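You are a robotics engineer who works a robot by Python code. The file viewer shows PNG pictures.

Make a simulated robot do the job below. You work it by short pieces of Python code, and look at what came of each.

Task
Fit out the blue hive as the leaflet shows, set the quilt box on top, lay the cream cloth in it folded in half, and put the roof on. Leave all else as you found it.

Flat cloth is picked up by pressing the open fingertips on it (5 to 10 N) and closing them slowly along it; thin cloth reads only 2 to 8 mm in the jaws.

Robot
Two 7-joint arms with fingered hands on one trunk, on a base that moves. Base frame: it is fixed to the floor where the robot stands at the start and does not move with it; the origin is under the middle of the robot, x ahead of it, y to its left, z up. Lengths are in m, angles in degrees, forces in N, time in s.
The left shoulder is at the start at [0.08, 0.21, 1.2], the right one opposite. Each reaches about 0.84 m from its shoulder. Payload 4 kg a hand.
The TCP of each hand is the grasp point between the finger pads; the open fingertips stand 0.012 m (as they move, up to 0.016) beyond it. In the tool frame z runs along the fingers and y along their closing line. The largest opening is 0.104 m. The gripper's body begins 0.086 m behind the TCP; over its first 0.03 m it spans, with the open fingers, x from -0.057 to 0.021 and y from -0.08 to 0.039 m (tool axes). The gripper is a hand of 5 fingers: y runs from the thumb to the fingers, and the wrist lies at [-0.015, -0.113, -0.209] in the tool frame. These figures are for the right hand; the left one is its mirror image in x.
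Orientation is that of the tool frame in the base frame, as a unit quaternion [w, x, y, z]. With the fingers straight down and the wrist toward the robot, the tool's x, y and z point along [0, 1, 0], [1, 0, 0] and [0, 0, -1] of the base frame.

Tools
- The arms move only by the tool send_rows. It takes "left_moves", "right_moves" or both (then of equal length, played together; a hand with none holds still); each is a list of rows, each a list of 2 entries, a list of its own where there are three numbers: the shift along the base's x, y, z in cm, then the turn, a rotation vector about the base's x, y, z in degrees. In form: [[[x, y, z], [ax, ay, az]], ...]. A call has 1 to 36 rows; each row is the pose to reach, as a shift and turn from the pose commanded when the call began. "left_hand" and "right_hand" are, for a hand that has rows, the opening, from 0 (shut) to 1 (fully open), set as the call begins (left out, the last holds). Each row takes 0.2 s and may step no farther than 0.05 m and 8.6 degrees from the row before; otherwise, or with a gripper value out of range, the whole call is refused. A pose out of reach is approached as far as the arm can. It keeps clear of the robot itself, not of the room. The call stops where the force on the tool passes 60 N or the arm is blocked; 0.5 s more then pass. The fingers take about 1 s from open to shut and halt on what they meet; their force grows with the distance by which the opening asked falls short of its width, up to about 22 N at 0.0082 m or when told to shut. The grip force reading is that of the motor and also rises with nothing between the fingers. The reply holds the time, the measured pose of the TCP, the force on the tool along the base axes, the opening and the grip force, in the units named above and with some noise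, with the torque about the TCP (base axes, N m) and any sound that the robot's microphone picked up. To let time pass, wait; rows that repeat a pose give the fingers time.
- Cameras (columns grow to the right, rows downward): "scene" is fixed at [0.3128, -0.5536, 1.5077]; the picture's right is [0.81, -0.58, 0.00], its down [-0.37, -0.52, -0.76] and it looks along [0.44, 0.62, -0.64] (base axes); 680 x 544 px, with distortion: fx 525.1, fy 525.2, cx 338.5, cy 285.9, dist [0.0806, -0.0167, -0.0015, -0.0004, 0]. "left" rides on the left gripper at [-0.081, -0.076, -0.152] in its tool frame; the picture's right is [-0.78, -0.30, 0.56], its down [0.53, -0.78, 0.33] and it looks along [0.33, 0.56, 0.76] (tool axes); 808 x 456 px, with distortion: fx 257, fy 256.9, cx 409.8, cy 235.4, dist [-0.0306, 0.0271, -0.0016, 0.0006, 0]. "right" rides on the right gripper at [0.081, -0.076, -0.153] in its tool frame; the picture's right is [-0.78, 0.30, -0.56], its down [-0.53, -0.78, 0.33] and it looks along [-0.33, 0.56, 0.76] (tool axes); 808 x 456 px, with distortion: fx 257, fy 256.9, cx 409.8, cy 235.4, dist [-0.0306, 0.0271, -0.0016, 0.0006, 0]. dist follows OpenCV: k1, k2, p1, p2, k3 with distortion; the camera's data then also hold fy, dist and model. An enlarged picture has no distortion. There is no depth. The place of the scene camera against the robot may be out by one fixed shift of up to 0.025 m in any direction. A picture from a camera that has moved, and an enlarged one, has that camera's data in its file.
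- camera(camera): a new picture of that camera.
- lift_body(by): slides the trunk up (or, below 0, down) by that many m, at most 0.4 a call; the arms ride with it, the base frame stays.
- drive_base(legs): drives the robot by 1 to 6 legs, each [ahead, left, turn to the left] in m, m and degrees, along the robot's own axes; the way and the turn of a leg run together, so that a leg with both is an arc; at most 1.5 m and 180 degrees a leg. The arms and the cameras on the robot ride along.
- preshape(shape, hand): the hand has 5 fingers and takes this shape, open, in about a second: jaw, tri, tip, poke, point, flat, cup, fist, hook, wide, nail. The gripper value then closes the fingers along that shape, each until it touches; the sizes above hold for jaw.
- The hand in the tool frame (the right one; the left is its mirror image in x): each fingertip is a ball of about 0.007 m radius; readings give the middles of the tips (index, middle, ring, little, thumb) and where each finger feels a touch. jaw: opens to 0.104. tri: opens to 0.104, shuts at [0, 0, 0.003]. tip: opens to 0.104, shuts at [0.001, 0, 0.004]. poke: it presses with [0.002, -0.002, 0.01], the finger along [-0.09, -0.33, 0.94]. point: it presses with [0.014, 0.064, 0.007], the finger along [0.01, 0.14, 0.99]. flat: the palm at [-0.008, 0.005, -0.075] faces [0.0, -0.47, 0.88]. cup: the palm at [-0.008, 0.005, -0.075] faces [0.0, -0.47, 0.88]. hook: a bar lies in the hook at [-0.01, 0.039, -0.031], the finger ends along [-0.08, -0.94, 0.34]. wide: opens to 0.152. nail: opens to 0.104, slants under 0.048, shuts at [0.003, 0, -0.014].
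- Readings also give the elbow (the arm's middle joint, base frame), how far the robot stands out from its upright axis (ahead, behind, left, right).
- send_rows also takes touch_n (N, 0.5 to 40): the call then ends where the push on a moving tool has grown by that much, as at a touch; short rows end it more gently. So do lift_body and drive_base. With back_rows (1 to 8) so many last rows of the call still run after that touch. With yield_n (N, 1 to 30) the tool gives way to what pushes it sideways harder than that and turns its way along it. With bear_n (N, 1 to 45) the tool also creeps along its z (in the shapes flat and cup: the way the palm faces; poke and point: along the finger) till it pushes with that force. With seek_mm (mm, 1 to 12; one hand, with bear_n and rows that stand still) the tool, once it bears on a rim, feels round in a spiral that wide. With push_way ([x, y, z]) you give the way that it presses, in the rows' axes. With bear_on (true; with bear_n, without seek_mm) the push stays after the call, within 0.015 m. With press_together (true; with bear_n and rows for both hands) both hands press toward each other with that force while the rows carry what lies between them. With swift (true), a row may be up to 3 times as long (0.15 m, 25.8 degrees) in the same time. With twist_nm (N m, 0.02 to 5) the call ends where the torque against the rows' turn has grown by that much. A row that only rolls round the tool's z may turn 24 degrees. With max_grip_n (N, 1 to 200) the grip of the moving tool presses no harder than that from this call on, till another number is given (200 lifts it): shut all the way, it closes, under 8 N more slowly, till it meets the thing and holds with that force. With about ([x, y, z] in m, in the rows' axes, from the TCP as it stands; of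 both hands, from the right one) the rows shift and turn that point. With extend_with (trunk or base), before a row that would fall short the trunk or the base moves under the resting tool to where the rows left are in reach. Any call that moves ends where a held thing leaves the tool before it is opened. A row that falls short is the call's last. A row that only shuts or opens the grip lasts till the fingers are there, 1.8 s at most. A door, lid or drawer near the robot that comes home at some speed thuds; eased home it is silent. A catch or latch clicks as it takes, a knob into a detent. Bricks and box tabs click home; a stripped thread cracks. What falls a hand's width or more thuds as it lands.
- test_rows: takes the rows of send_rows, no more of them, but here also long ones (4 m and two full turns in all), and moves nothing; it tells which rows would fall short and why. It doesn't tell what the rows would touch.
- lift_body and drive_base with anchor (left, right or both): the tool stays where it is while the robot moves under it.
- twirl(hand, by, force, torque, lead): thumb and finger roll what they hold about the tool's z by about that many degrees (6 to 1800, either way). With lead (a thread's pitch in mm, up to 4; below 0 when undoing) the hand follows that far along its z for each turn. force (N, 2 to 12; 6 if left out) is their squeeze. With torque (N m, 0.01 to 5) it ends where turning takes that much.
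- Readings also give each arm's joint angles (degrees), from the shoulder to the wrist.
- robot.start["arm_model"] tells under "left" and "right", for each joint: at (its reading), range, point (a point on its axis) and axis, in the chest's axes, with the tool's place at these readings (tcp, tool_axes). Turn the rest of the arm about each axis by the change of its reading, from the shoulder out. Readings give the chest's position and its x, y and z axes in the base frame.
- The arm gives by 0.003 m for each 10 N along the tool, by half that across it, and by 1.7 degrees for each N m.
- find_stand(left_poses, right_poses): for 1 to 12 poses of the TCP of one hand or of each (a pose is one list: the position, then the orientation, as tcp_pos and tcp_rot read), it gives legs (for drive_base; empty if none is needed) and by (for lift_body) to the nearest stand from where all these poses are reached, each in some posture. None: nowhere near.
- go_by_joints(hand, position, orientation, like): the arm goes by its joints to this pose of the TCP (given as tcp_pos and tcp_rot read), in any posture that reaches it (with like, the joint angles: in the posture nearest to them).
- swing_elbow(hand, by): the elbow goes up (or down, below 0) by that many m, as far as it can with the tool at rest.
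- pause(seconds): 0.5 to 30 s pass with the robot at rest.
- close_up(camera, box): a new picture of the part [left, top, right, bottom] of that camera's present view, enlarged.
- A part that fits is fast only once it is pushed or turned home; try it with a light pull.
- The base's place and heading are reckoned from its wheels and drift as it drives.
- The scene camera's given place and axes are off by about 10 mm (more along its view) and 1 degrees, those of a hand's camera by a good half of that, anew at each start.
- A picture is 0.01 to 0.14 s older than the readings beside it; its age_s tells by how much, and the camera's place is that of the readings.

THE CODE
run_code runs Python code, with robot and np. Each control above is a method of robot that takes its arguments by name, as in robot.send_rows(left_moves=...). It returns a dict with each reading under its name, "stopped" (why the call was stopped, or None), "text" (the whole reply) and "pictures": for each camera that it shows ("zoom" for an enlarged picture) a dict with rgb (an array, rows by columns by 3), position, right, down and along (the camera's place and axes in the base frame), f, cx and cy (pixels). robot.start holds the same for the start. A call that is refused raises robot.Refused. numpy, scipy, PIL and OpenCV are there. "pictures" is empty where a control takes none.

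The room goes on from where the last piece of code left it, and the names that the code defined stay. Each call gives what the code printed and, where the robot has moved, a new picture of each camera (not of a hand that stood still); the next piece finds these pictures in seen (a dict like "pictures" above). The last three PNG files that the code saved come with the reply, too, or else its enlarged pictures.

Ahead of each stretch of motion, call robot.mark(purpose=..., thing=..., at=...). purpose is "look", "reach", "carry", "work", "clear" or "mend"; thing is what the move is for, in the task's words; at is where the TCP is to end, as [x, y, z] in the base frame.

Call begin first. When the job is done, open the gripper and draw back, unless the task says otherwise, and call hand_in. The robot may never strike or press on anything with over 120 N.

Request:
begin()

```text
The code runs in /workdir/runs/start0.
time: 0.0
left_tcp_pos: [0.5577, 0.0733, 1.0165]
left_tcp_rot: [-0.001, 0.707, 0.707, 0.001]
left_ft_force: [0.8, -0.8, -0.2]
left_ft_torque: [0.03, -0.02, 0.0]
left_gripper_width: 0.1039
left_grasp_force: 0.1
left_shape: jaw
left_fingertips: [[-0.0063, 0.0583, 0.0021], [0.0112, 0.059, 0.004], [0.0278, 0.0602, -0.0006], [0.0432, 0.057, -0.0187], [-0.0002, -0.0591, 0.0026]]
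left_joint angles: [-6.6, 48.6, -16.3, 93.7, -0.6, -106.0, 21.1]
left_elbow: [0.2922, 0.1926, 0.986]
right_tcp_pos: [0.3981, -0.2546, 1.0344]
right_tcp_rot: [-0.001, 0.708, 0.707, 0.0]
right_ft_force: [-0.8, -0.3, -0.1]
right_ft_torque: [-0.04, -0.01, 0.01]
right_gripper_width: 0.1033
right_grasp_force: 0.1
right_shape: jaw
right_fingertips: [[0.0057, 0.0583, 0.0031], [-0.011, 0.0591, 0.004], [-0.0279, 0.0587, -0.0004], [-0.0438, 0.0574, -0.0186], [-0.0005, -0.0598, 0.0019]]
right_joint angles: [57.7, 49.5, -45.5, 130.3, 45.2, -115.4, 27.2]
right_elbow: [0.1842, -0.4043, 0.9944]
trunk travel left (down, up): [-0.575, 0.265]
robot x, y, heading: [0.0019, -0.0021, 0.2]
stands out: [0.633, 0.27, 0.281, 0.478]
chest position: [0.0038, -0.0008, 1.1992]
chest axes: [[1.0, 0.0, -0.0025], [0.0, 1.0, 0.0008], [0.0025, -0.0008, 1.0]]
at 0 s; pictures: scene, right, left
```

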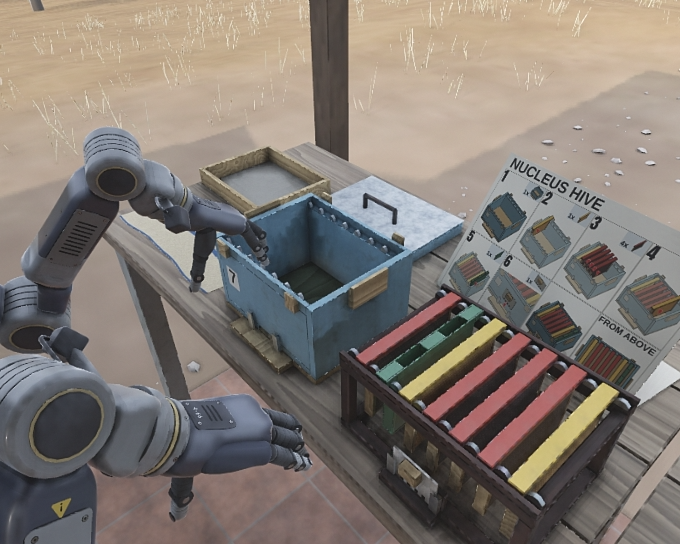

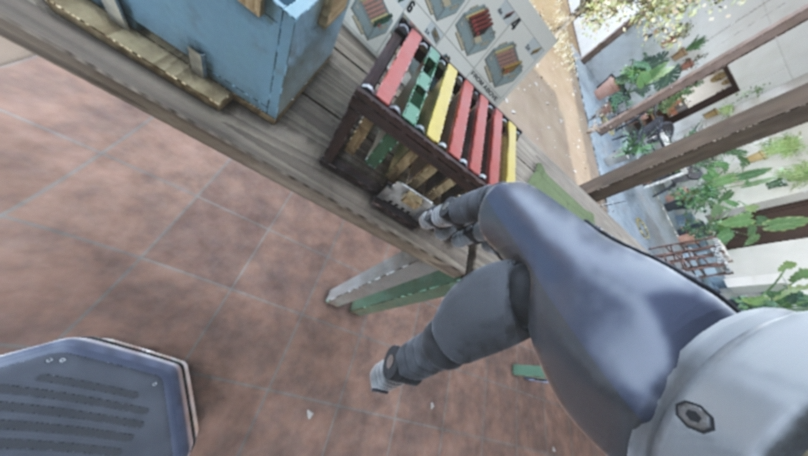

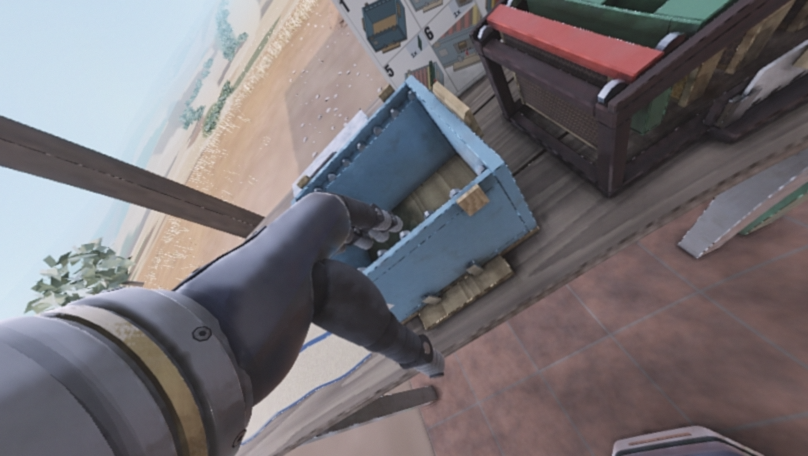

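```python
import numpy as np
from PIL import Image
print(robot.start.keys())
print(robot.start['arm_model'])
r=robot.close_up(camera='scene', box=[440,145,680,400])
print(r['text'])
print({k:(v if k!='rgb' else v.shape) for k,v in r['pictures']['zoom'].items()})
r=robot.close_up(camera='scene', box=[465,150,605,280])
r=robot.close_up(camera='scene', box=[555,190,680,340])
```

```text
dict_keys(['stopped', 'text', 'time', 'left_tcp_pos', 'left_tcp_rot', 'left_ft_force', 'left_ft_torque', 'left_gripper_width', 'left_grasp_force', 'left_shape', 'left_fingertips', 'left_joint angles', 'left_elbow', 'right_tcp_pos', 'right_tcp_rot', 'right_ft_force', 'right_ft_torque', 'right_gripper_width', 'right_grasp_force', 'right_shape', 'right_fingertips', 'right_joint angles', 'right_elbow', 'trunk travel left (down, up)', 'robot x, y, heading', 'stands out', 'chest position', 'chest axes', 'pictures', 'arm_model'])
{'left': {'at': [-6.64, 48.55, -16.33, 93.65, -0.62, -105.95, 21.12], 'range': [[-107.0, 107.0], [-66.0, 124.0], [-147.0, 147.0], [2.0, 147.0], [-164.0, 164.0], [-115.0, 115.0], [-172.0, 172.0]], 'point': [[0.0768, 0.211, 0.0709], [0.077, 0.2109, 0.0009], [0.1442, 0.2031, -0.0585], [0.2889, 0.1918, -0.2115], [0.3259, 0.1608, -0.1261], [0.4377, 0.0903, 0.0292], [0.48, 0.0902, -0.0265]], 'axis': [[-0.0025, 0.0008, 1.0], [-0.1156, -0.9933, 0.0005], [-0.7462, 0.0872, 0.66], [-0.2953, -0.9319, -0.2107], [-0.548, 0.3459, -0.7616], [-0.2868, -0.933, -0.2173], [-0.6049, 0.0005, 0.7963]], 'slides': [False, False, False, False, False, False, False], 'tcp': [0.5519, 0.0751, -0.1795], 'tool_axes': [[-0.0001, 1.0, -0.0007], [1.0, 0.0001, 0.0039], [0.0039, -0.0007, -1.0]]}, 'right': {'at': [57.71, 49.49, -45.5, 130.32, 45.16, -115.36, 27.22], 'range': [[-107.0, 107.0], [-66.0, 124.0],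 [-147.0, 147.0], [2.0, 147.0], [-164.0, 164.0], [-115.0, 115.0], [-172.0, 172.0]], 'point': [[0.0768, -0.209, 0.0713], [0.077, -0.2091, 0.0013], [0.1137, -0.2669, -0.0571], [0.1825, -0.402, -0.2038], [0.2018, -0.3524, -0.1215], [0.2794, -0.268, 0.0473], [0.3218, -0.268, -0.0084]], 'axis': [[0.0025, -0.0008, -1.0], [-0.8453, -0.5342, -0.0017], [0.4078, -0.6432, -0.648], [-0.3463, -0.7657, 0.5421], [0.3803, 0.4137, 0.8272], [0.3639, -0.8892, 0.2774], [0.6055, -0.0005, -0.7959]], 'slides': [False, False, False, False, False, False, False], 'tcp': [0.3938, -0.2531, -0.1614], 'tool_axes': [[0.0002, 1.0, -0.0005], [1.0, -0.0002, 0.0046], [0.0046, -0.0005, -1.0]]}}
2.16 times; it has an f, cx and cy of its own
{'position': array([ 0.3128, -0.5536,  1.5077]), 'right': array([ 0.8138, -0.5811,  0.    ]), 'down': array([-0.3745, -0.5244, -0.7647]), 'along': array([ 0.4444,  0.6223, -0.6444]), 'f': 1132.0, 'cx': -76.4, 'cy': 300.6, 'age_s': 0.096, 'rgb': (545, 680, 3)}
at 0 s; pictures: 002_zoom.png, 003_zoom.png, 004_zoom.png
```

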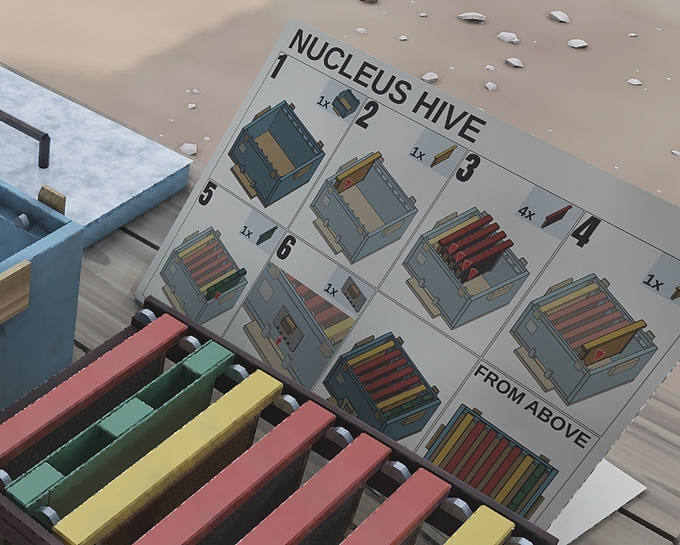

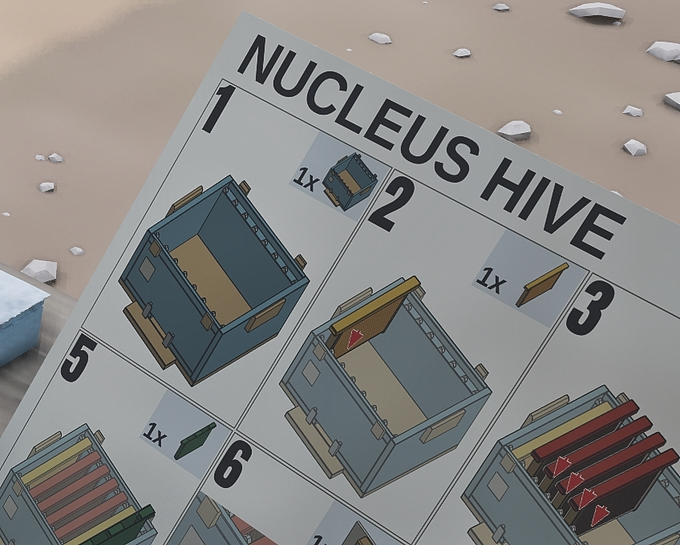

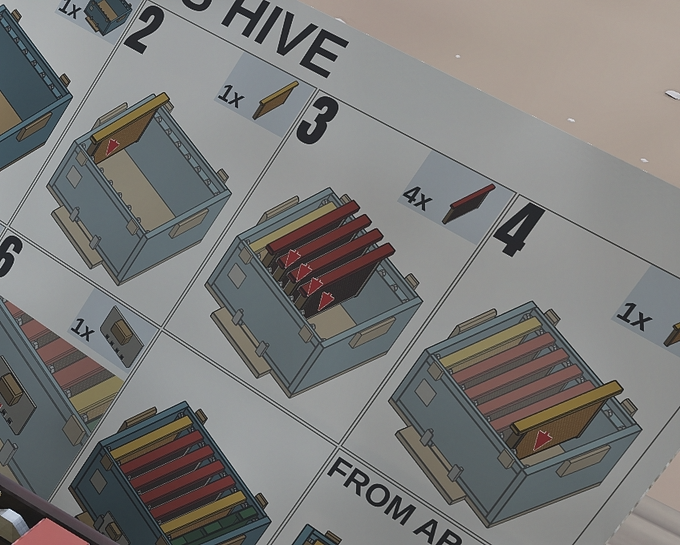

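```python
r=robot.close_up(camera='scene', box=[440,225,560,325])
r=robot.close_up(camera='scene', box=[520,280,660,400])
r=robot.close_up(camera='scene', box=[350,410,480,530])
```

```text
at 0 s; pictures: 005_zoom.png, 006_zoom.png, 007_zoom.png
```

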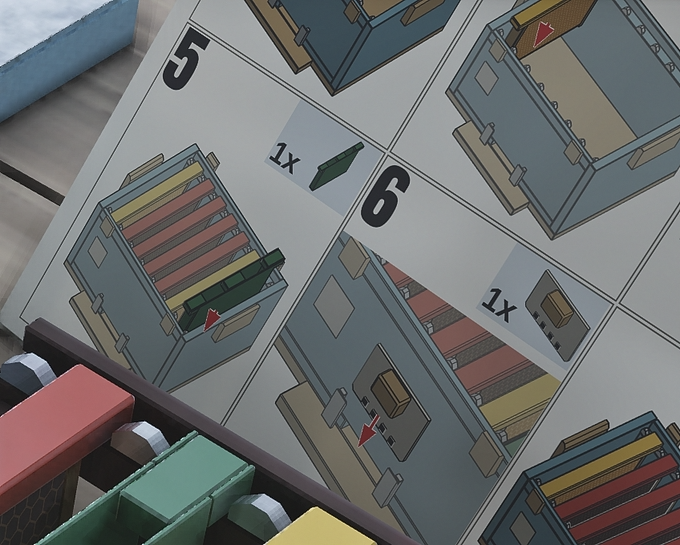

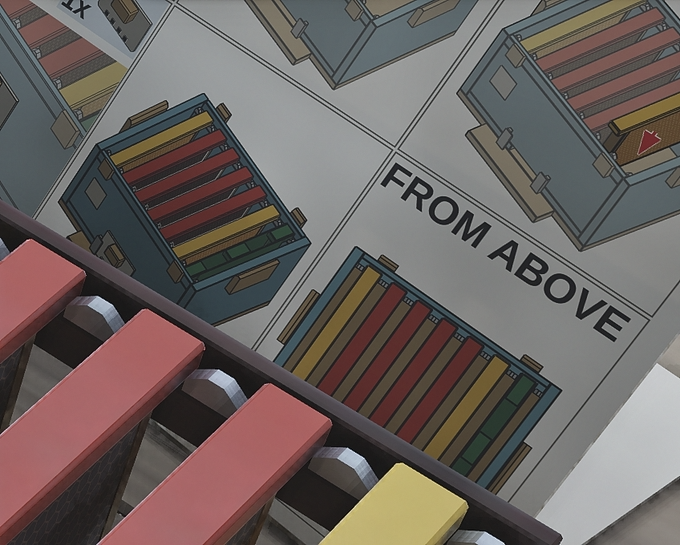

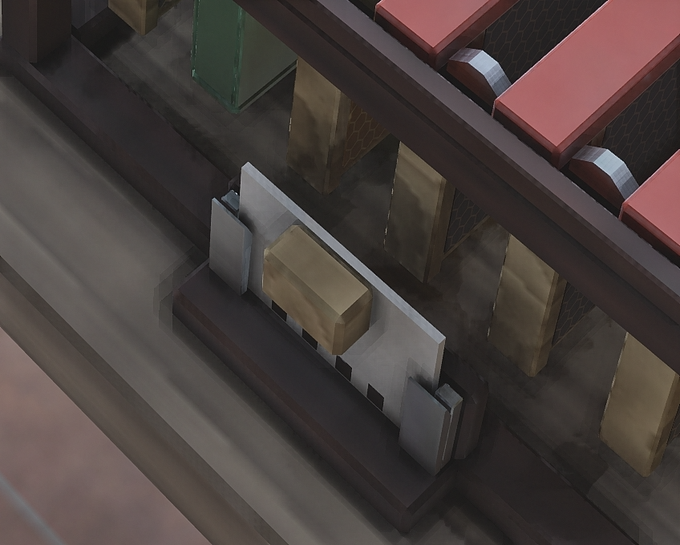

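```python
r=robot.close_up(camera='scene', box=[200,180,430,390])
r=robot.close_up(camera='scene', box=[330,280,650,544])
r=robot.close_up(camera='scene', box=[90,120,340,320])
```

```text
at 0 s; pictures: 008_zoom.png, 009_zoom.png, 010_zoom.png
```

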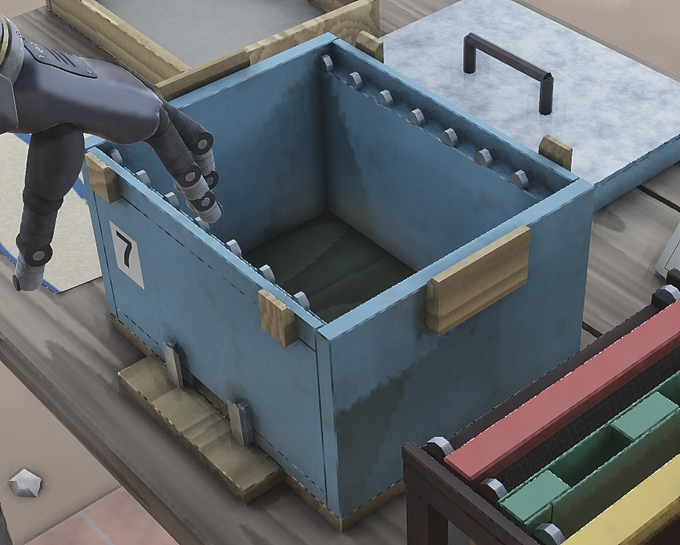

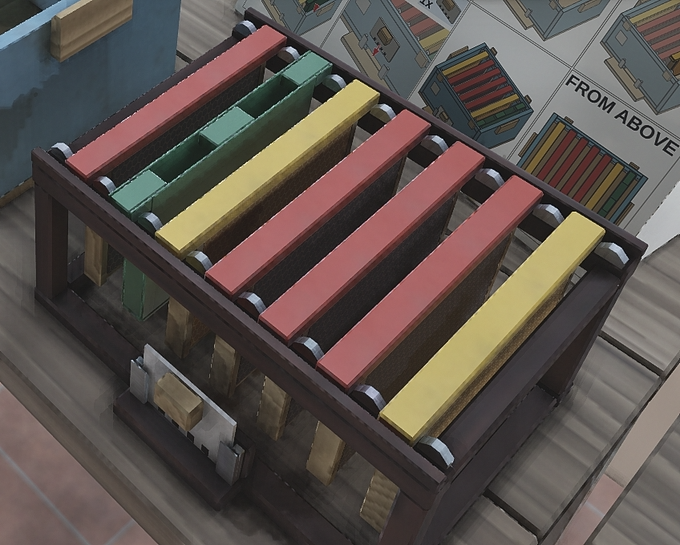

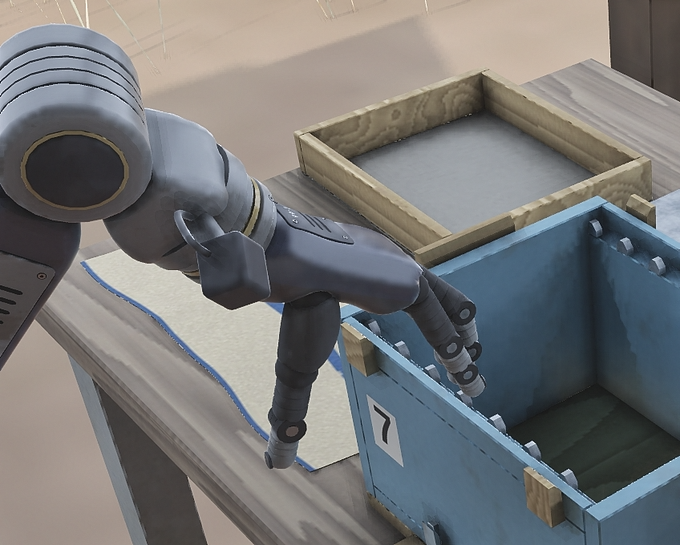

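```python
import cv2, pickle
P0=robot.start['pictures']
for k,v in P0.items():
    print(k,{a:(b if a!='rgb' else b.shape) for a,b in v.items()})
Z={}
def cu(name,cam,box):
    r=robot.close_up(camera=cam, box=box)
    Z[name]=r['pictures']['zoom']
    return Z[name]
cu('L1','left',[280,50,560,340])
cu('L2','left',[450,0,808,230])
cu('R1','right',[300,0,560,260])
for k,v in Z.items():
    print(k,{a:(b if a!='rgb' else b.shape) for a,b in v.items()})
```

```text
scene {'position': array([ 0.3128, -0.5536,  1.5077]), 'right': array([ 0.8138, -0.5811,  0.    ]), 'down': array([-0.3745, -0.5244, -0.7647]), 'along': array([ 0.4444,  0.6223, -0.6444]), 'f': 525.1, 'cx': 338.5, 'cy': 285.9, 'fy': 525.2, 'dist': array([ 0.0806, -0.0167, -0.0015, -0.0004,  0.    ]), 'model': 'radial', 'age_s': 0.096, 'rgb': (544, 680, 3)}
right {'position': array([ 0.3225, -0.1736,  1.1871]), 'right': array([ 0.2967, -0.776 ,  0.5566]), 'down': array([-0.7765, -0.5353, -0.3324]), 'along': array([ 0.5559, -0.3336, -0.7614]), 'f': 257.0, 'cx': 409.8, 'cy': 235.4, 'fy': 256.9, 'dist': array([-0.0306,  0.0271, -0.0016,  0.0006,  0.    ]), 'model': 'radial', 'age_s': 0.109, 'rgb': (456, 808, 3)}
left {'position': array([ 0.4824, -0.008 ,  1.1671]), 'right': array([-0.2971, -0.776 , -0.5562]), 'down': array([-0.778 ,  0.5345, -0.3302]), 'along': array([ 0.5536,  0.3347, -0.7625]), 'f': 257.0, 'cx': 409.8, 'cy': 235.4, 'fy': 256.9, 'dist': array([-0.0306,  0.0271, -0.0016,  0.0006,  0.    ]), 'model': 'radial', 'age_s': 0.118, 'rgb': (456, 808, 3)}
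L1 {'position': array([ 0.4824, -0.008 ,  1.1671]), 'right': array([-0.2971, -0.776 , -0.5562]), 'down': array([-0.778 ,  0.5345, -0.3302]), 'along': array([ 0.5536,  0.3347, -0.7625]), 'f': 400.2, 'cx': 388.1, 'cy': 290.3, 'age_s': 0.118, 'rgb': (455, 808, 3)}
L2 {'position': array([ 0.4824, -0.008 ,  1.1671]), 'right': array([-0.2971, -0.776 , -0.5562]), 'down': array([-0.778 ,  0.5345, -0.3302]), 'along': array([ 0.5536,  0.3347, -0.7625]), 'f': 505.2, 'cx': -4.7, 'cy': 463.5, 'age_s': 0.118, 'rgb': (455, 808, 3)}
R1 {'position': array([ 0.3225, -0.1736,  1.1871]), 'right': array([ 0.2967, -0.776 ,  0.5566]), 'down': array([-0.7765, -0.5353, -0.3324]), 'along': array([ 0.5559, -0.3336, -0.7614]), 'f': 448.6, 'cx': 368.5, 'cy': 411.7, 'age_s': 0.109, 'rgb': (455, 808, 3)}
at 0 s; pictures: 011_zoom.png, 012_zoom.png, 013_zoom.png
```

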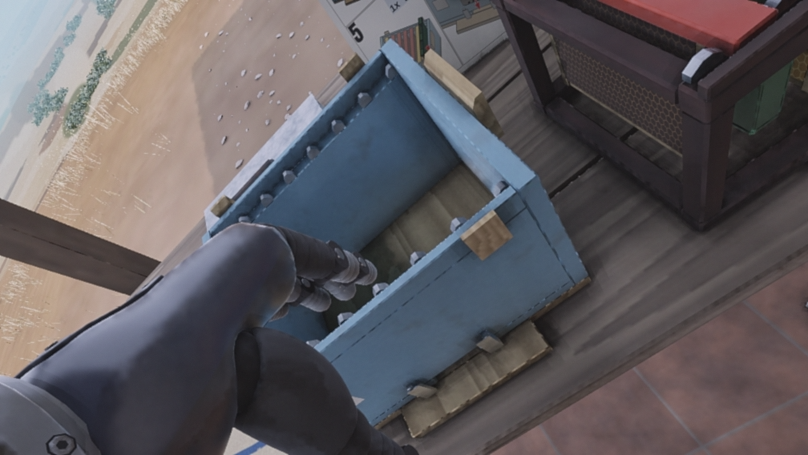

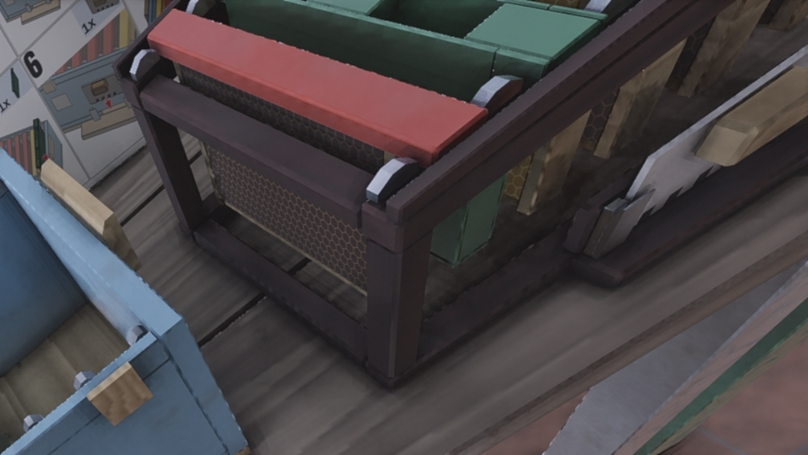

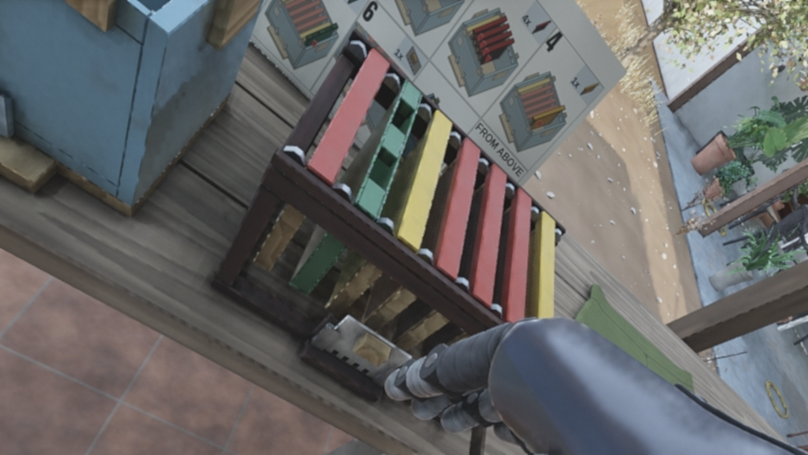

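```python
from scipy.spatial.transform import Rotation as Rot
from scipy.optimize import least_squares
from PIL import ImageDraw
np.set_printoptions(precision=4, suppress=True, linewidth=160)
def camR(p):
    R=np.array([p['right'],p['down'],p['along']],float).T
    U,S,Vt=np.linalg.svd(R); return U@Vt
def normpt(p,u,v):
    fy=p.get('fy',p['f'])
    if 'dist' in p:
        K=np.array([[p['f'],0,p['cx']],[0,fy,p['cy']],[0,0,1]])
        q=cv2.undistortPointsIter(np.array([[[u,v]]],float),K,np.array(p['dist'],float),None,None,(3,100,1e-10))[0,0]
        return np.array([q[0],q[1],1.])
    return np.array([(u-p['cx'])/p['f'],(v-p['cy'])/fy,1.])
def ray(p,u,v):
    d=camR(p)@normpt(p,u,v); return np.array(p['position'],float),d/np.linalg.norm(d)
def proj(p,X):
    X=np.atleast_2d(np.array(X,float)); q=(X-np.array(p['position']))@camR(p)
    x=q[:,0]/q[:,2]; y=q[:,1]/q[:,2]
    if 'dist' in p:
        k1,k2,p1,p2,k3=p['dist']; r2=x*x+y*y; s=1+k1*r2+k2*r2*r2+k3*r2**3
        x,y=x*s+2*p1*x*y+p2*(r2+2*x*x), y*s+p1*(r2+2*y*y)+2*p2*x*y
    return np.stack([p['f']*x+p['cx'],p.get('fy',p['f'])*y+p['cy']],1)
def tri(obs):
    A=np.zeros((3,3));b=np.zeros(3);rs=[]
    for p,u,v in obs:
        o,d=ray(p,u,v);M=np.eye(3)-np.outer(d,d);A+=M;b+=M@o;rs.append((o,M))
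    X=np.linalg.solve(A,b)
    return X,np.array([np.linalg.norm(M@(X-o)) for o,M in rs])
def onplane(p,u,v,z,ax=2):
    o,d=ray(p,u,v);return o+d*(z-o[ax])/d[ax]
def show(p,name,box=None,scale=1,pts=None,lines=None,grid=0,gamma=1.0):
    a=p['rgb']
    if gamma!=1: a=(255*(a/255.)**gamma).astype(np.uint8)
    im=Image.fromarray(np.array(a,np.uint8))
    if box is None: box=[0,0,im.width,im.height]
    im=im.crop(box).resize((int((box[2]-box[0])*scale),int((box[3]-box[1])*scale)),Image.BICUBIC)
    d=ImageDraw.Draw(im)
    T=lambda q:((q[0]+.5-box[0])*scale-.5,(q[1]+.5-box[1])*scale-.5)
    if grid:
        for u in range((box[0]//grid+1)*grid,box[2],grid):
            x=T((u,0))[0]; d.line([(x,0),(x,6)],fill=(255,255,0)); d.text((x+2,6),str(u),fill=(255,255,0))
            for v in range((box[1]//grid+1)*grid,box[3],grid):
                x,y=T((u,v)); d.point([(x,y),(x+1,y),(x-1,y),(x,y+1),(x,y-1)],fill=(255,255,0))
        for v in range((box[1]//grid+1)*grid,box[3],grid):
            y=T((0,v))[1]; d.line([(0,y),(6,y)],fill=(255,255,0)); d.text((8,y-4),str(v),fill=(255,255,0))
    if lines is not None:
        for L in lines:
            L=np.array(L,float)
            Q=np.concatenate([np.linspace(L[i],L[i+1],8) for i in range(len(L)-1)])
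            d.line([T(q) for q in proj(p,Q)],fill=(0,255,0),width=1)
    if pts is not None:
        pts=np.array(pts,float)
        Q=proj(p,pts) if pts.shape[1]==3 else pts
        for q in Q:
            x,y=T(q); d.ellipse([x-3,y-3,x+3,y+3],outline=(255,0,255))
    im.save(name+'.png')
cu('S_h','scene',[200,180,430,390]);cu('S_r','scene',[330,280,650,544]);cu('S_q','scene',[90,120,340,320])
cu('S_roof','scene',[320,160,480,280]); cu('S_g','scene',[350,410,480,530]); cu('S_e','scene',[210,290,330,390])
cu('S_lf','scene',[170,200,290,300]); cu('S_rf','scene',[160,400,330,540])
show(Z['S_roof'],'a'); show(Z['S_e'],'b'); show(Z['S_lf'],'c')
```

```text
at 0 s; pictures: a.png, b.png, c.png
```

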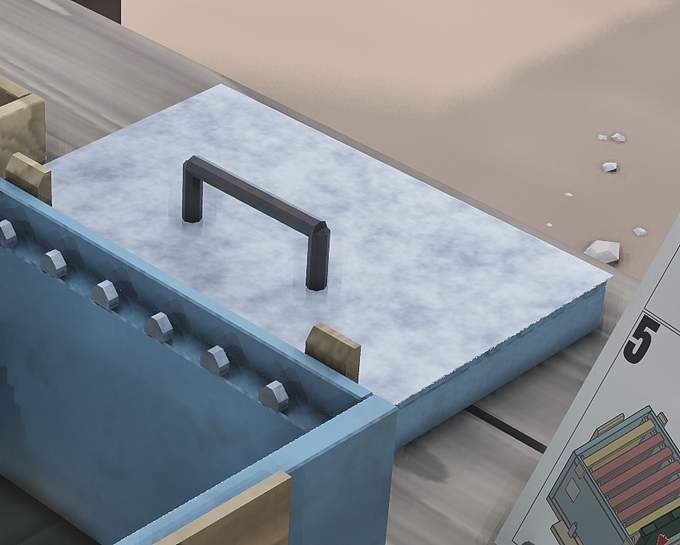

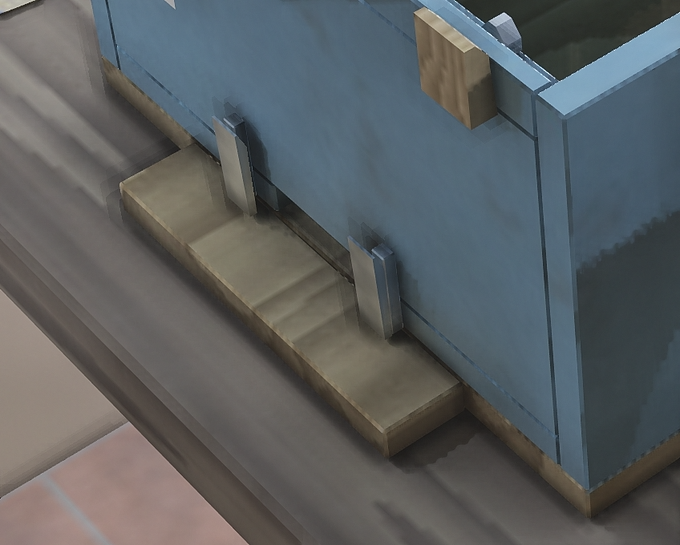

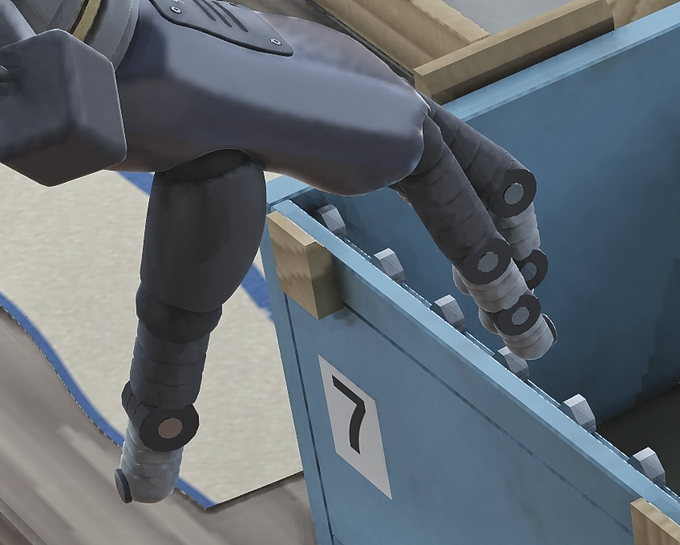

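```python
def tool2base(pos,q,pt):
    return np.array(pos)+Rot.from_quat([q[1],q[2],q[3],q[0]]).apply(pt)
s=robot.start
Lt=tool2base(s['left_tcp_pos'],s['left_tcp_rot'],s['left_fingertips']);Rt=tool2base(s['right_tcp_pos'],s['right_tcp_rot'],s['right_fingertips'])
show(Z['S_lf'],'a',pts=Lt); show(Z['S_rf'],'b',pts=Rt)
C={'hfr_top':[('S_e',563,115),('L1',537,175),('R1',166,33)],
'hfr_bot':[('S_e',591,517),('L1',592,281),('R1',131,216)],
'hbr_top':[('S_roof',397,408),('L1',391,40)],
'board_fr_top':[('S_e',386,431),('L1',549,347),('R1',33,181)],
'red1_fl':[('S_r',66,161),('L2',431,151),('R1',307,165)],
'red1_fr':[('S_r',84,174),('L2',487,109),('R1',330,181)],
'red1_bl':[('S_r',266,25),('L2',147,36),('R1',372,48)],
'red1_br':[('S_r',286,37),('L2',173,9),('R1',390,63)],
'rack_fl_top':[('S_r',32,151),('L2',398,209),('R1',274,152)],
'gate_tl':[('S_g',243,165),('L2',648,157),('R1',347,316)],
}
for k,o in C.items():
    X,e=tri([(Z[a],u,v) for a,u,v in o]); print(k,X,e)
    if len(o)==3: print('    LR',*tri([(Z[a],u,v) for a,u,v in o[1:]]))
```

```text
hfr_top [ 0.6331 -0.0376  0.9641] [0.0142 0.0058 0.01  ]
    LR [ 0.6356 -0.0345  0.971 ] [0.0035 0.0035]
hfr_bot [ 0.6378 -0.0386  0.781 ] [0.0121 0.0035 0.0106]
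    LR [ 0.6368 -0.0372  0.794 ] [0.0042 0.0042]
hbr_top [ 0.8638 -0.0126  0.9544] [0.0066 0.0066]
board_fr_top [0.5989 0.0254 0.7904] [0.0129 0.0028 0.0106]
    LR [0.5969 0.0246 0.8077] [0.0024 0.0024]
red1_fl [ 0.6387 -0.1496  0.9543] [0.0135 0.0062 0.0108]
    LR [ 0.6458 -0.1478  0.9567] [0.0053 0.0053]
red1_fr [ 0.6385 -0.1693  0.9574] [0.0123 0.0059 0.0106]
    LR [ 0.6455 -0.168   0.9592] [0.0057 0.0057]
red1_bl [ 0.8437 -0.1289  0.9594] [0.0123 0.0081 0.013 ]
    LR [ 0.8586 -0.1276  0.9584] [0.0086 0.0086]
red1_br [ 0.8452 -0.1493  0.9605] [0.0122 0.009  0.0139]
    LR [ 0.8634 -0.1492  0.958 ] [0.0095 0.0095]
rack_fl_top [ 0.6257 -0.1271  0.9528] [0.0134 0.0057 0.011 ]
    LR [ 0.6312 -0.1246  0.9568] [0.0054 0.0054]
gate_tl [ 0.6332 -0.2517  0.8596] [0.0111 0.0061 0.0094]
    LR [ 0.6428 -0.2542  0.8561] [0.0052 0.0052]
at 0 s; pictures: a.png, b.png
```

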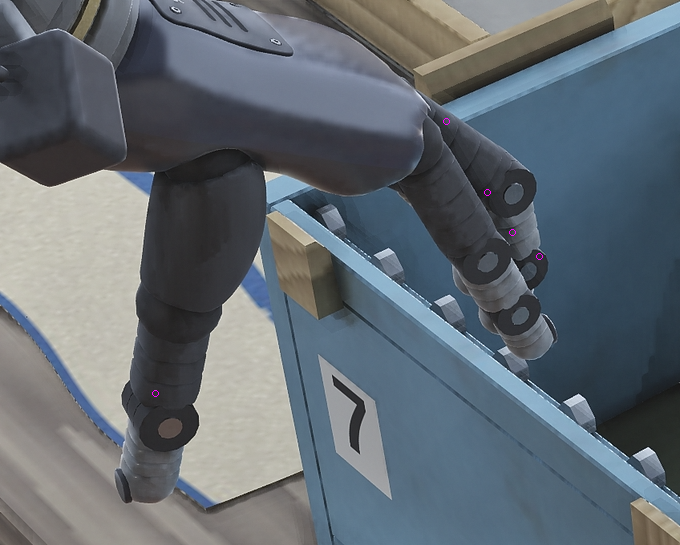

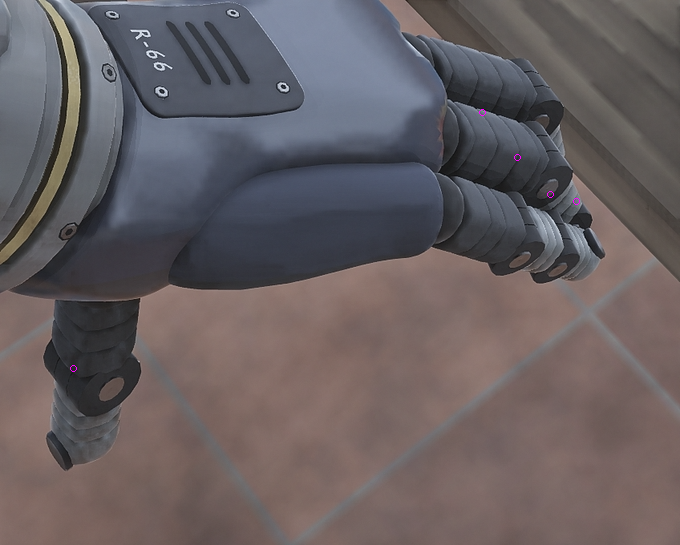

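```python
cu('Lf','left',[330,180,480,390]); cu('Rf','right',[340,180,500,400])
show(Z['Lf'],'a',pts=Lt,box=[200,0,600,455],scale=2,grid=20); show(Z['Rf'],'b',pts=Rt,box=[200,0,600,455],scale=2,grid=20)
```

```text
at 0 s; pictures: a.png, b.png
```

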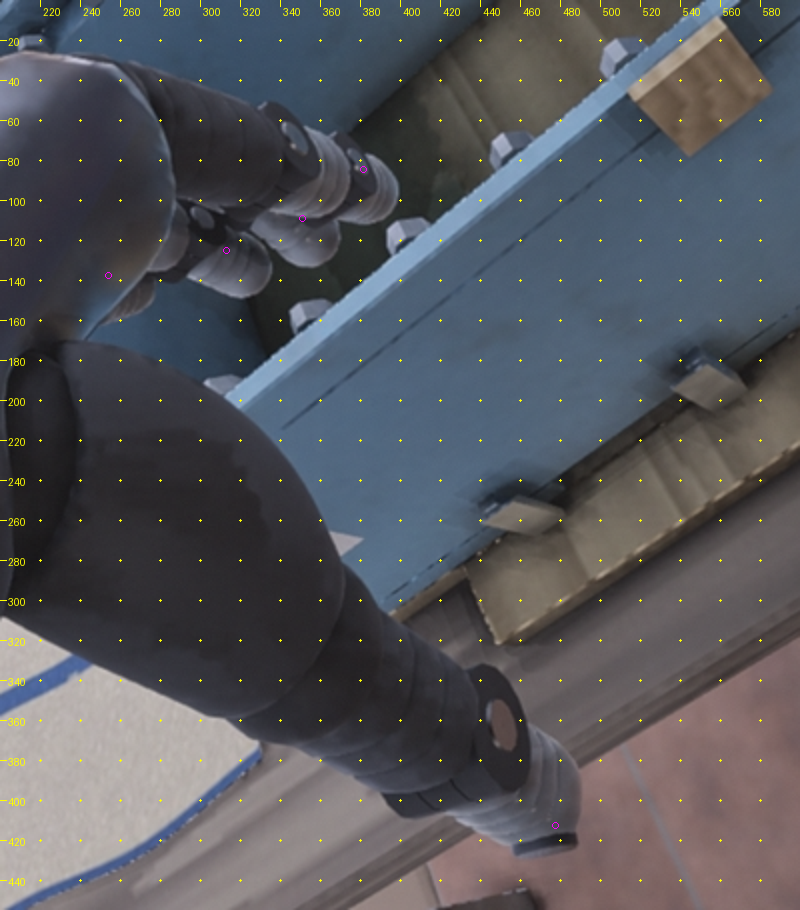

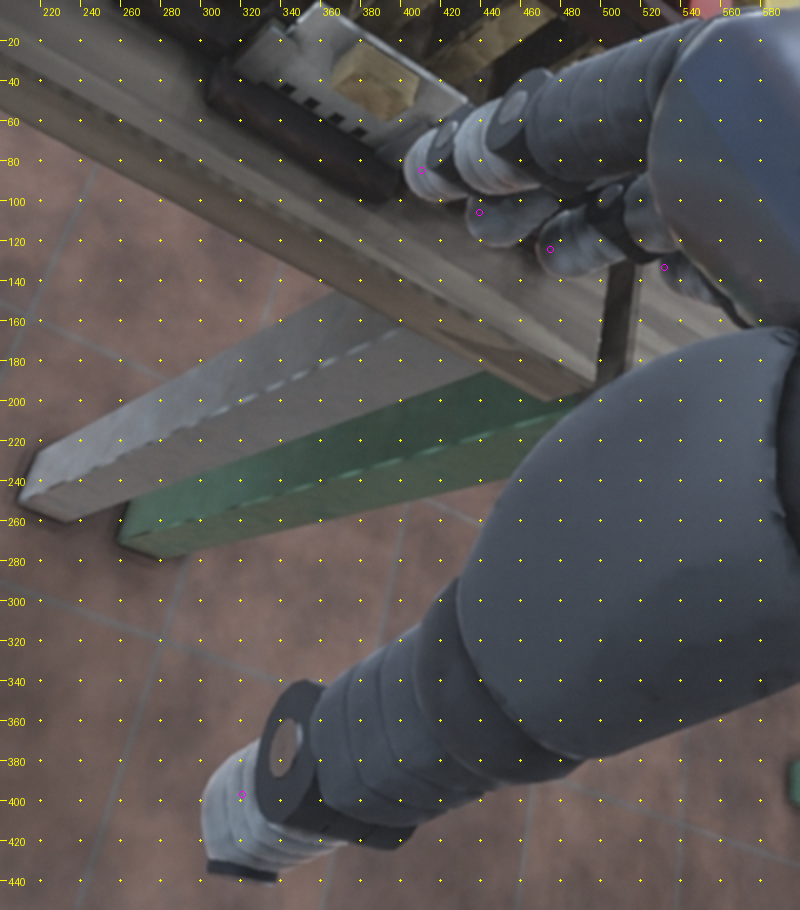

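```python
CAL={'scene':np.zeros(6),'left':np.zeros(6),'right':np.zeros(6)}
STAND={0:np.zeros(3)}   # room = Rz(yaw)*reading + (dx,dy) about pivot
PIV={0:np.zeros(2)}
cur_stand=0
def tag(p,cam,st=None):
    p['cam']=cam; p['st']=cur_stand if st is None else st; return p
for k,p in Z.items(): tag(p,{'S':'scene','L':'left','R':'right'}[k[0]],0)
for k,p in P0.items(): tag(p,k,0)
def cu(name,cam,box):
    r=robot.close_up(camera=cam, box=[int(b) for b in box])
    Z[name]=tag(r['pictures']['zoom'],cam)
    return Z[name]
def standT(st,S=None):
    S=S or STAND
    d=S[st];Rz=Rot.from_rotvec([0,0,d[2]]).as_matrix();pv=np.r_[PIV[st],0]
    return Rz,pv-Rz@pv+np.array([d[0],d[1],0])
def fix(p,cal=None,S=None):
    cal=cal or CAL;c=cal[p['cam']];R=camR(p)
    R2=R@Rot.from_rotvec(c[3:]).as_matrix();o=np.array(p['position'])+R@c[:3]
    if p['cam']!='scene':
        Rz,t=standT(p['st'],S);R2=Rz@R2;o=Rz@o+t
    q=dict(p);q['position']=o;q['right'],q['down'],q['along']=R2.T;return q
# known points
KN=[('S_lf',153,478,Lt[4],3),('S_lf',531,337,Lt[0],3),('S_rf',85,437,Rt[4],4),('S_rf',581,256,Rt[3],4),
('Lf',382,94,Lt[0],3),('Lf',353,116,Lt[1],3),('Lf',319,132,Lt[2],3),('Lf',467,398,Lt[4],5),
('Rf',418,84,Rt[0],3),('Rf',449,106,Rt[1],3),('Rf',485,122,Rt[2],3),('Rf',324,408,Rt[4],5)]
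C['board_fl_top']=[('S_e',120,185),('Lf',448,320)]
C['tab_fr_bl']=[('S_e',421,91),('Lf',544,78)]
C['tab_fr_br']=[('S_e',472,128),('Lf',585,45)]
C['cloth_fr']=[('S_lf',207,508),('Lf',331,376)]
C['gate_tr']=[('S_g',440,343),('R1',413,357)]
C['yel2_br']=[('S_r',605,229),('R1',555,222)]
C['yel1_fr']=[('S_r',174,250),('R1',418,247)]
C['rack_fl_bot']=[('S_r',36,300),('L2',390,388),('R1',211,284)]
names=list(C)
X0=np.array([tri([(Z[a],u,v) for a,u,v in C[k]])[0] for k in names])
def res(x):
    cal={'scene':x[:6],'left':x[6:12],'right':x[12:18]};X=dict(zip(names,x[18:].reshape(-1,3)))
    F={k:fix(p,cal) for k,p in Z.items()};r=[]
    for k in names:
        for a,u,v in C[k]: r+=list((proj(F[a],X[k])[0]-[u,v])/(1.5 if 'bot' not in k else 3))
    for a,u,v,P,s in KN: r+=list((proj(F[a],P)[0]-[u,v])/s)
    r+=list(x[:3]/.018)+list(x[3:6]/.015)
    for o in (6,12): r+=list(x[o:o+3]/.005)+list(x[o+3:o+6]/.009)
    for a,b in [('hfr_top','hbr_top'),('red1_fl','red1_bl'),('red1_fl','red1_fr'),('red1_fl','red1_br'),('red1_fl','yel2_br'),('red1_fl','yel1_fr'),('board_fr_top','board_fl_top'),('hfr_bot','rack_fl_bot'),('gate_tl','gate_tr')]:
        r.append((X[a][2]-X[b][2])/.001)
    r+=list((X['hfr_top'][:2]-X['hfr_bot'][:2])/.001)
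    return np.array(r)
sol=least_squares(res,np.r_[np.zeros(18),X0.ravel()],loss='soft_l1',x_scale=.01)
x=sol.x;print(sol.cost,len(sol.fun));print(x[:18].reshape(3,6))
CAL={'scene':x[:6],'left':x[6:12],'right':x[12:18]}
i=0
for k,X in zip(names,x[18:].reshape(-1,3)):
    n=2*len(C[k]);print(k,X,sol.fun[i:i+n].round(1));i+=n
print(sol.fun[i:].round(1))
cov=np.linalg.inv(sol.jac.T@sol.jac);print(np.sqrt(np.diag(cov))[:30])
```

```text
18.166354421328222 145
[[ 0.0021 -0.0063 -0.0068  0.0164  0.0007  0.019 ]
 [ 0.0019 -0.0003 -0.0176  0.0103 -0.0046  0.0054]
 [-0.0001  0.0005  0.0062  0.0013 -0.0121  0.0064]]
hfr_top [ 0.6298 -0.0409  0.9765] [ 0.1  0.5 -0.4  0.3  0.6 -0.5]
hfr_bot [ 0.63   -0.0411  0.8041] [-0.4  0.3 -0.8 -0.4 -0.3  0.1]
hbr_top [ 0.8601 -0.0198  0.9762] [-0.2  0.2 -0.7 -0.9]
board_fr_top [0.5919 0.0194 0.8166] [-0.3  0.3 -0.7 -1.3  0.1  0. ]
red1_fl [ 0.6308 -0.1511  0.9699] [-0.4 -1.2  0.4 -0.1  0.4 -0.9]
red1_fr [ 0.6308 -0.171   0.9714] [-0.1  0.9 -0.3  0.2  0.6  0.3]
red1_bl [ 0.8404 -0.1324  0.9697] [-0.2 -0.1 -0.  -0.   0.3 -0.1]
red1_br [ 0.8419 -0.1524  0.9701] [ 0.2  0.1 -0.  -0.1 -0.7  0.1]
rack_fl_top [ 0.6186 -0.1293  0.9675] [-0.1 -0.1 -0.1 -0.2 -0.3  0.3]
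gate_tl [ 0.6232 -0.2489  0.8783] [ 0.3 -0.5  0.6  1.1  0.5 -0.3]
board_fl_top [0.5769 0.1766 0.8165] [ 0.1 -0.2  0.3  0.4]
tab_fr_bl [0.6145 0.0133 0.956 ] [ 0.1 -0.2  0.2  0.3]
tab_fr_br [ 0.6173 -0.01    0.9563] [-0.1  0.1 -0.2 -0.2]
cloth_fr [0.5826 0.2971 0.8111] [ 0.3 -0.1  0.1  0.6]
gate_tr [ 0.6293 -0.3267  0.8786] [ 0.2 -0.1 -0.8  0.6]
yel2_br [ 0.864  -0.4021  0.9699] [-0.   0.4  0.1 -0.8]
yel1_fr [ 0.6379 -0.2526  0.9706] [ 0.5 -0.3 -1.4  1.1]
rack_fl_bot [ 0.6183 -0.131   0.804 ] [-0.1 -0.4  0.1 -0.2 -0.1  0.2]
[-0.3  0.2 -0.1 -0.8 -0.2 -0.3 -0.   0.7 -0.  -0.1  0.3  0.2 -0.1 -0.2  0.5 -1.6  0.  -0.2 -0.4 -0.3 -0.2  0.6  0.6 -0.   0.1 -0.4 -0.4  1.1  0.   1.3  0.4
 -0.1 -3.5  1.1 -0.5  0.6 -0.   0.1  1.2  0.1 -1.3  0.7  0.4  0.2 -1.4 -0.2  0.  -0.7  0.1  0.1 -0.3 -0.3  0.3]
[0.0024 0.0035 0.0028 0.0042 0.0033 0.0036 0.0015 0.0011 0.0017 0.0042 0.0058 0.0039 0.0013 0.0013 0.0015 0.0045 0.0048 0.0035 0.0013 0.0012 0.0017 0.0016
 0.0015 0.0032 0.0028 0.0018 0.0019 0.0018 0.0023 0.0037]
at 0 s; pictures: none, as the robot has not moved
```

```python
YAW=np.radians(5.2);O=np.array([0.6298,-0.0409,0])
def T2B(p):
    return O+Rot.from_rotvec([0,0,YAW]).apply(np.array(p,float))
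def B2T(p):
    return Rot.from_rotvec([0,0,-YAW]).apply(np.array(p,float)-O)
def pz(n,u,v,z): return B2T(onplane(fix(Z[n]),u,v,z))
def pu(n,u,v,val,ax=0):
    o,d=ray(fix(Z[n]),u,v);o=B2T(o);d=Rot.from_rotvec([0,0,-YAW]).apply(d);return o+d*(val-o[ax])/d[ax]
zh=.9765
print('hive',[pz('S_h',u,v,zh) for u,v in [(330,338),(594,184),(330,33)]],pz('S_lf',268,183,zh),pz('S_lf',262,207,zh))
print('inner',pz('S_e',537,94,zh),pz('S_e',557,81,zh),pz('S_roof',373,394,zh),pz('S_roof',360,401,zh),pz('S_lf',290,199,zh))
fr={'red1':[(66,161),(84,174),(286,37),(266,25)],'green':[(110,198),(131,213),(332,64),(311,51)],'yel1':[(156,232),(175,247),(379,93),(358,79)],
'red2':[(204,273),(228,290),(431,124),(408,108)],'red3':[(259,316),(285,335),(485,156),(460,141)],'red4':[(318,362),(346,383),(543,191),(516,174)],'yel2':[(381,413),(412,436),(605,229),(575,211)]}
for k,v in fr.items():
    Q=np.array([pz('S_r',a,b,.970) for a,b in v]);print(k,Q[:,:2].round(4).tolist(),Q.mean(0))
cu('S_hb','scene',[295,185,415,265]);cu('S_hf','scene',[215,230,325,320]);cu('S_r1','scene',[335,320,450,420])
show(Z['S_hb'],'a',scale=1.5,grid=50);show(Z['S_hf'],'b',scale=1.5,grid=50);show(Z['S_r1'],'c',scale=1.5,grid=50)
```

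```text
hive [array([0.0017, 0.0015, 0.9765]), array([0.2331, 0.0022, 0.9765]), array([0.2326, 0.2849, 0.9765])] [0.0073 0.2855 0.9765] [-0.0019  0.2742  0.9765]
inner [0.0003 0.0123 0.9765] [0.0081 0.0128 0.9765] [0.2312 0.0134 0.9765] [0.2235 0.0136 0.9765] [0.0076 0.2719 0.9765]
red1 [[-0.0099, -0.1113], [-0.009, -0.128], [0.2012, -0.1299], [0.2012, -0.1106]] [ 0.0959 -0.12    0.97  ]
green [[-0.011, -0.1545], [-0.0099, -0.1725], [0.2018, -0.1721], [0.2022, -0.1527]] [ 0.0958 -0.1629  0.97  ]
yel1 [[-0.0093, -0.1939], [-0.0092, -0.21], [0.2011, -0.2135], [0.2023, -0.1946]] [ 0.0962 -0.203   0.97  ]
red2 [[-0.0108, -0.2353], [-0.0095, -0.2532], [0.2013, -0.2559], [0.2032, -0.2362]] [ 0.096  -0.2451  0.97  ]
red3 [[-0.0102, -0.2774], [-0.0092, -0.2957], [0.2016, -0.2971], [0.2016, -0.2783]] [ 0.096  -0.2871  0.97  ]
red4 [[-0.0095, -0.3192], [-0.0088, -0.3377], [0.2015, -0.3389], [0.2021, -0.3195]] [ 0.0963 -0.3288  0.97  ]
yel2 [[-0.0098, -0.3612], [-0.0089, -0.38], [0.2009, -0.3808], [0.2009, -0.361]] [ 0.0957 -0.3707  0.97  ]
at 0 s; pictures: a.png, b.png, c.png
```

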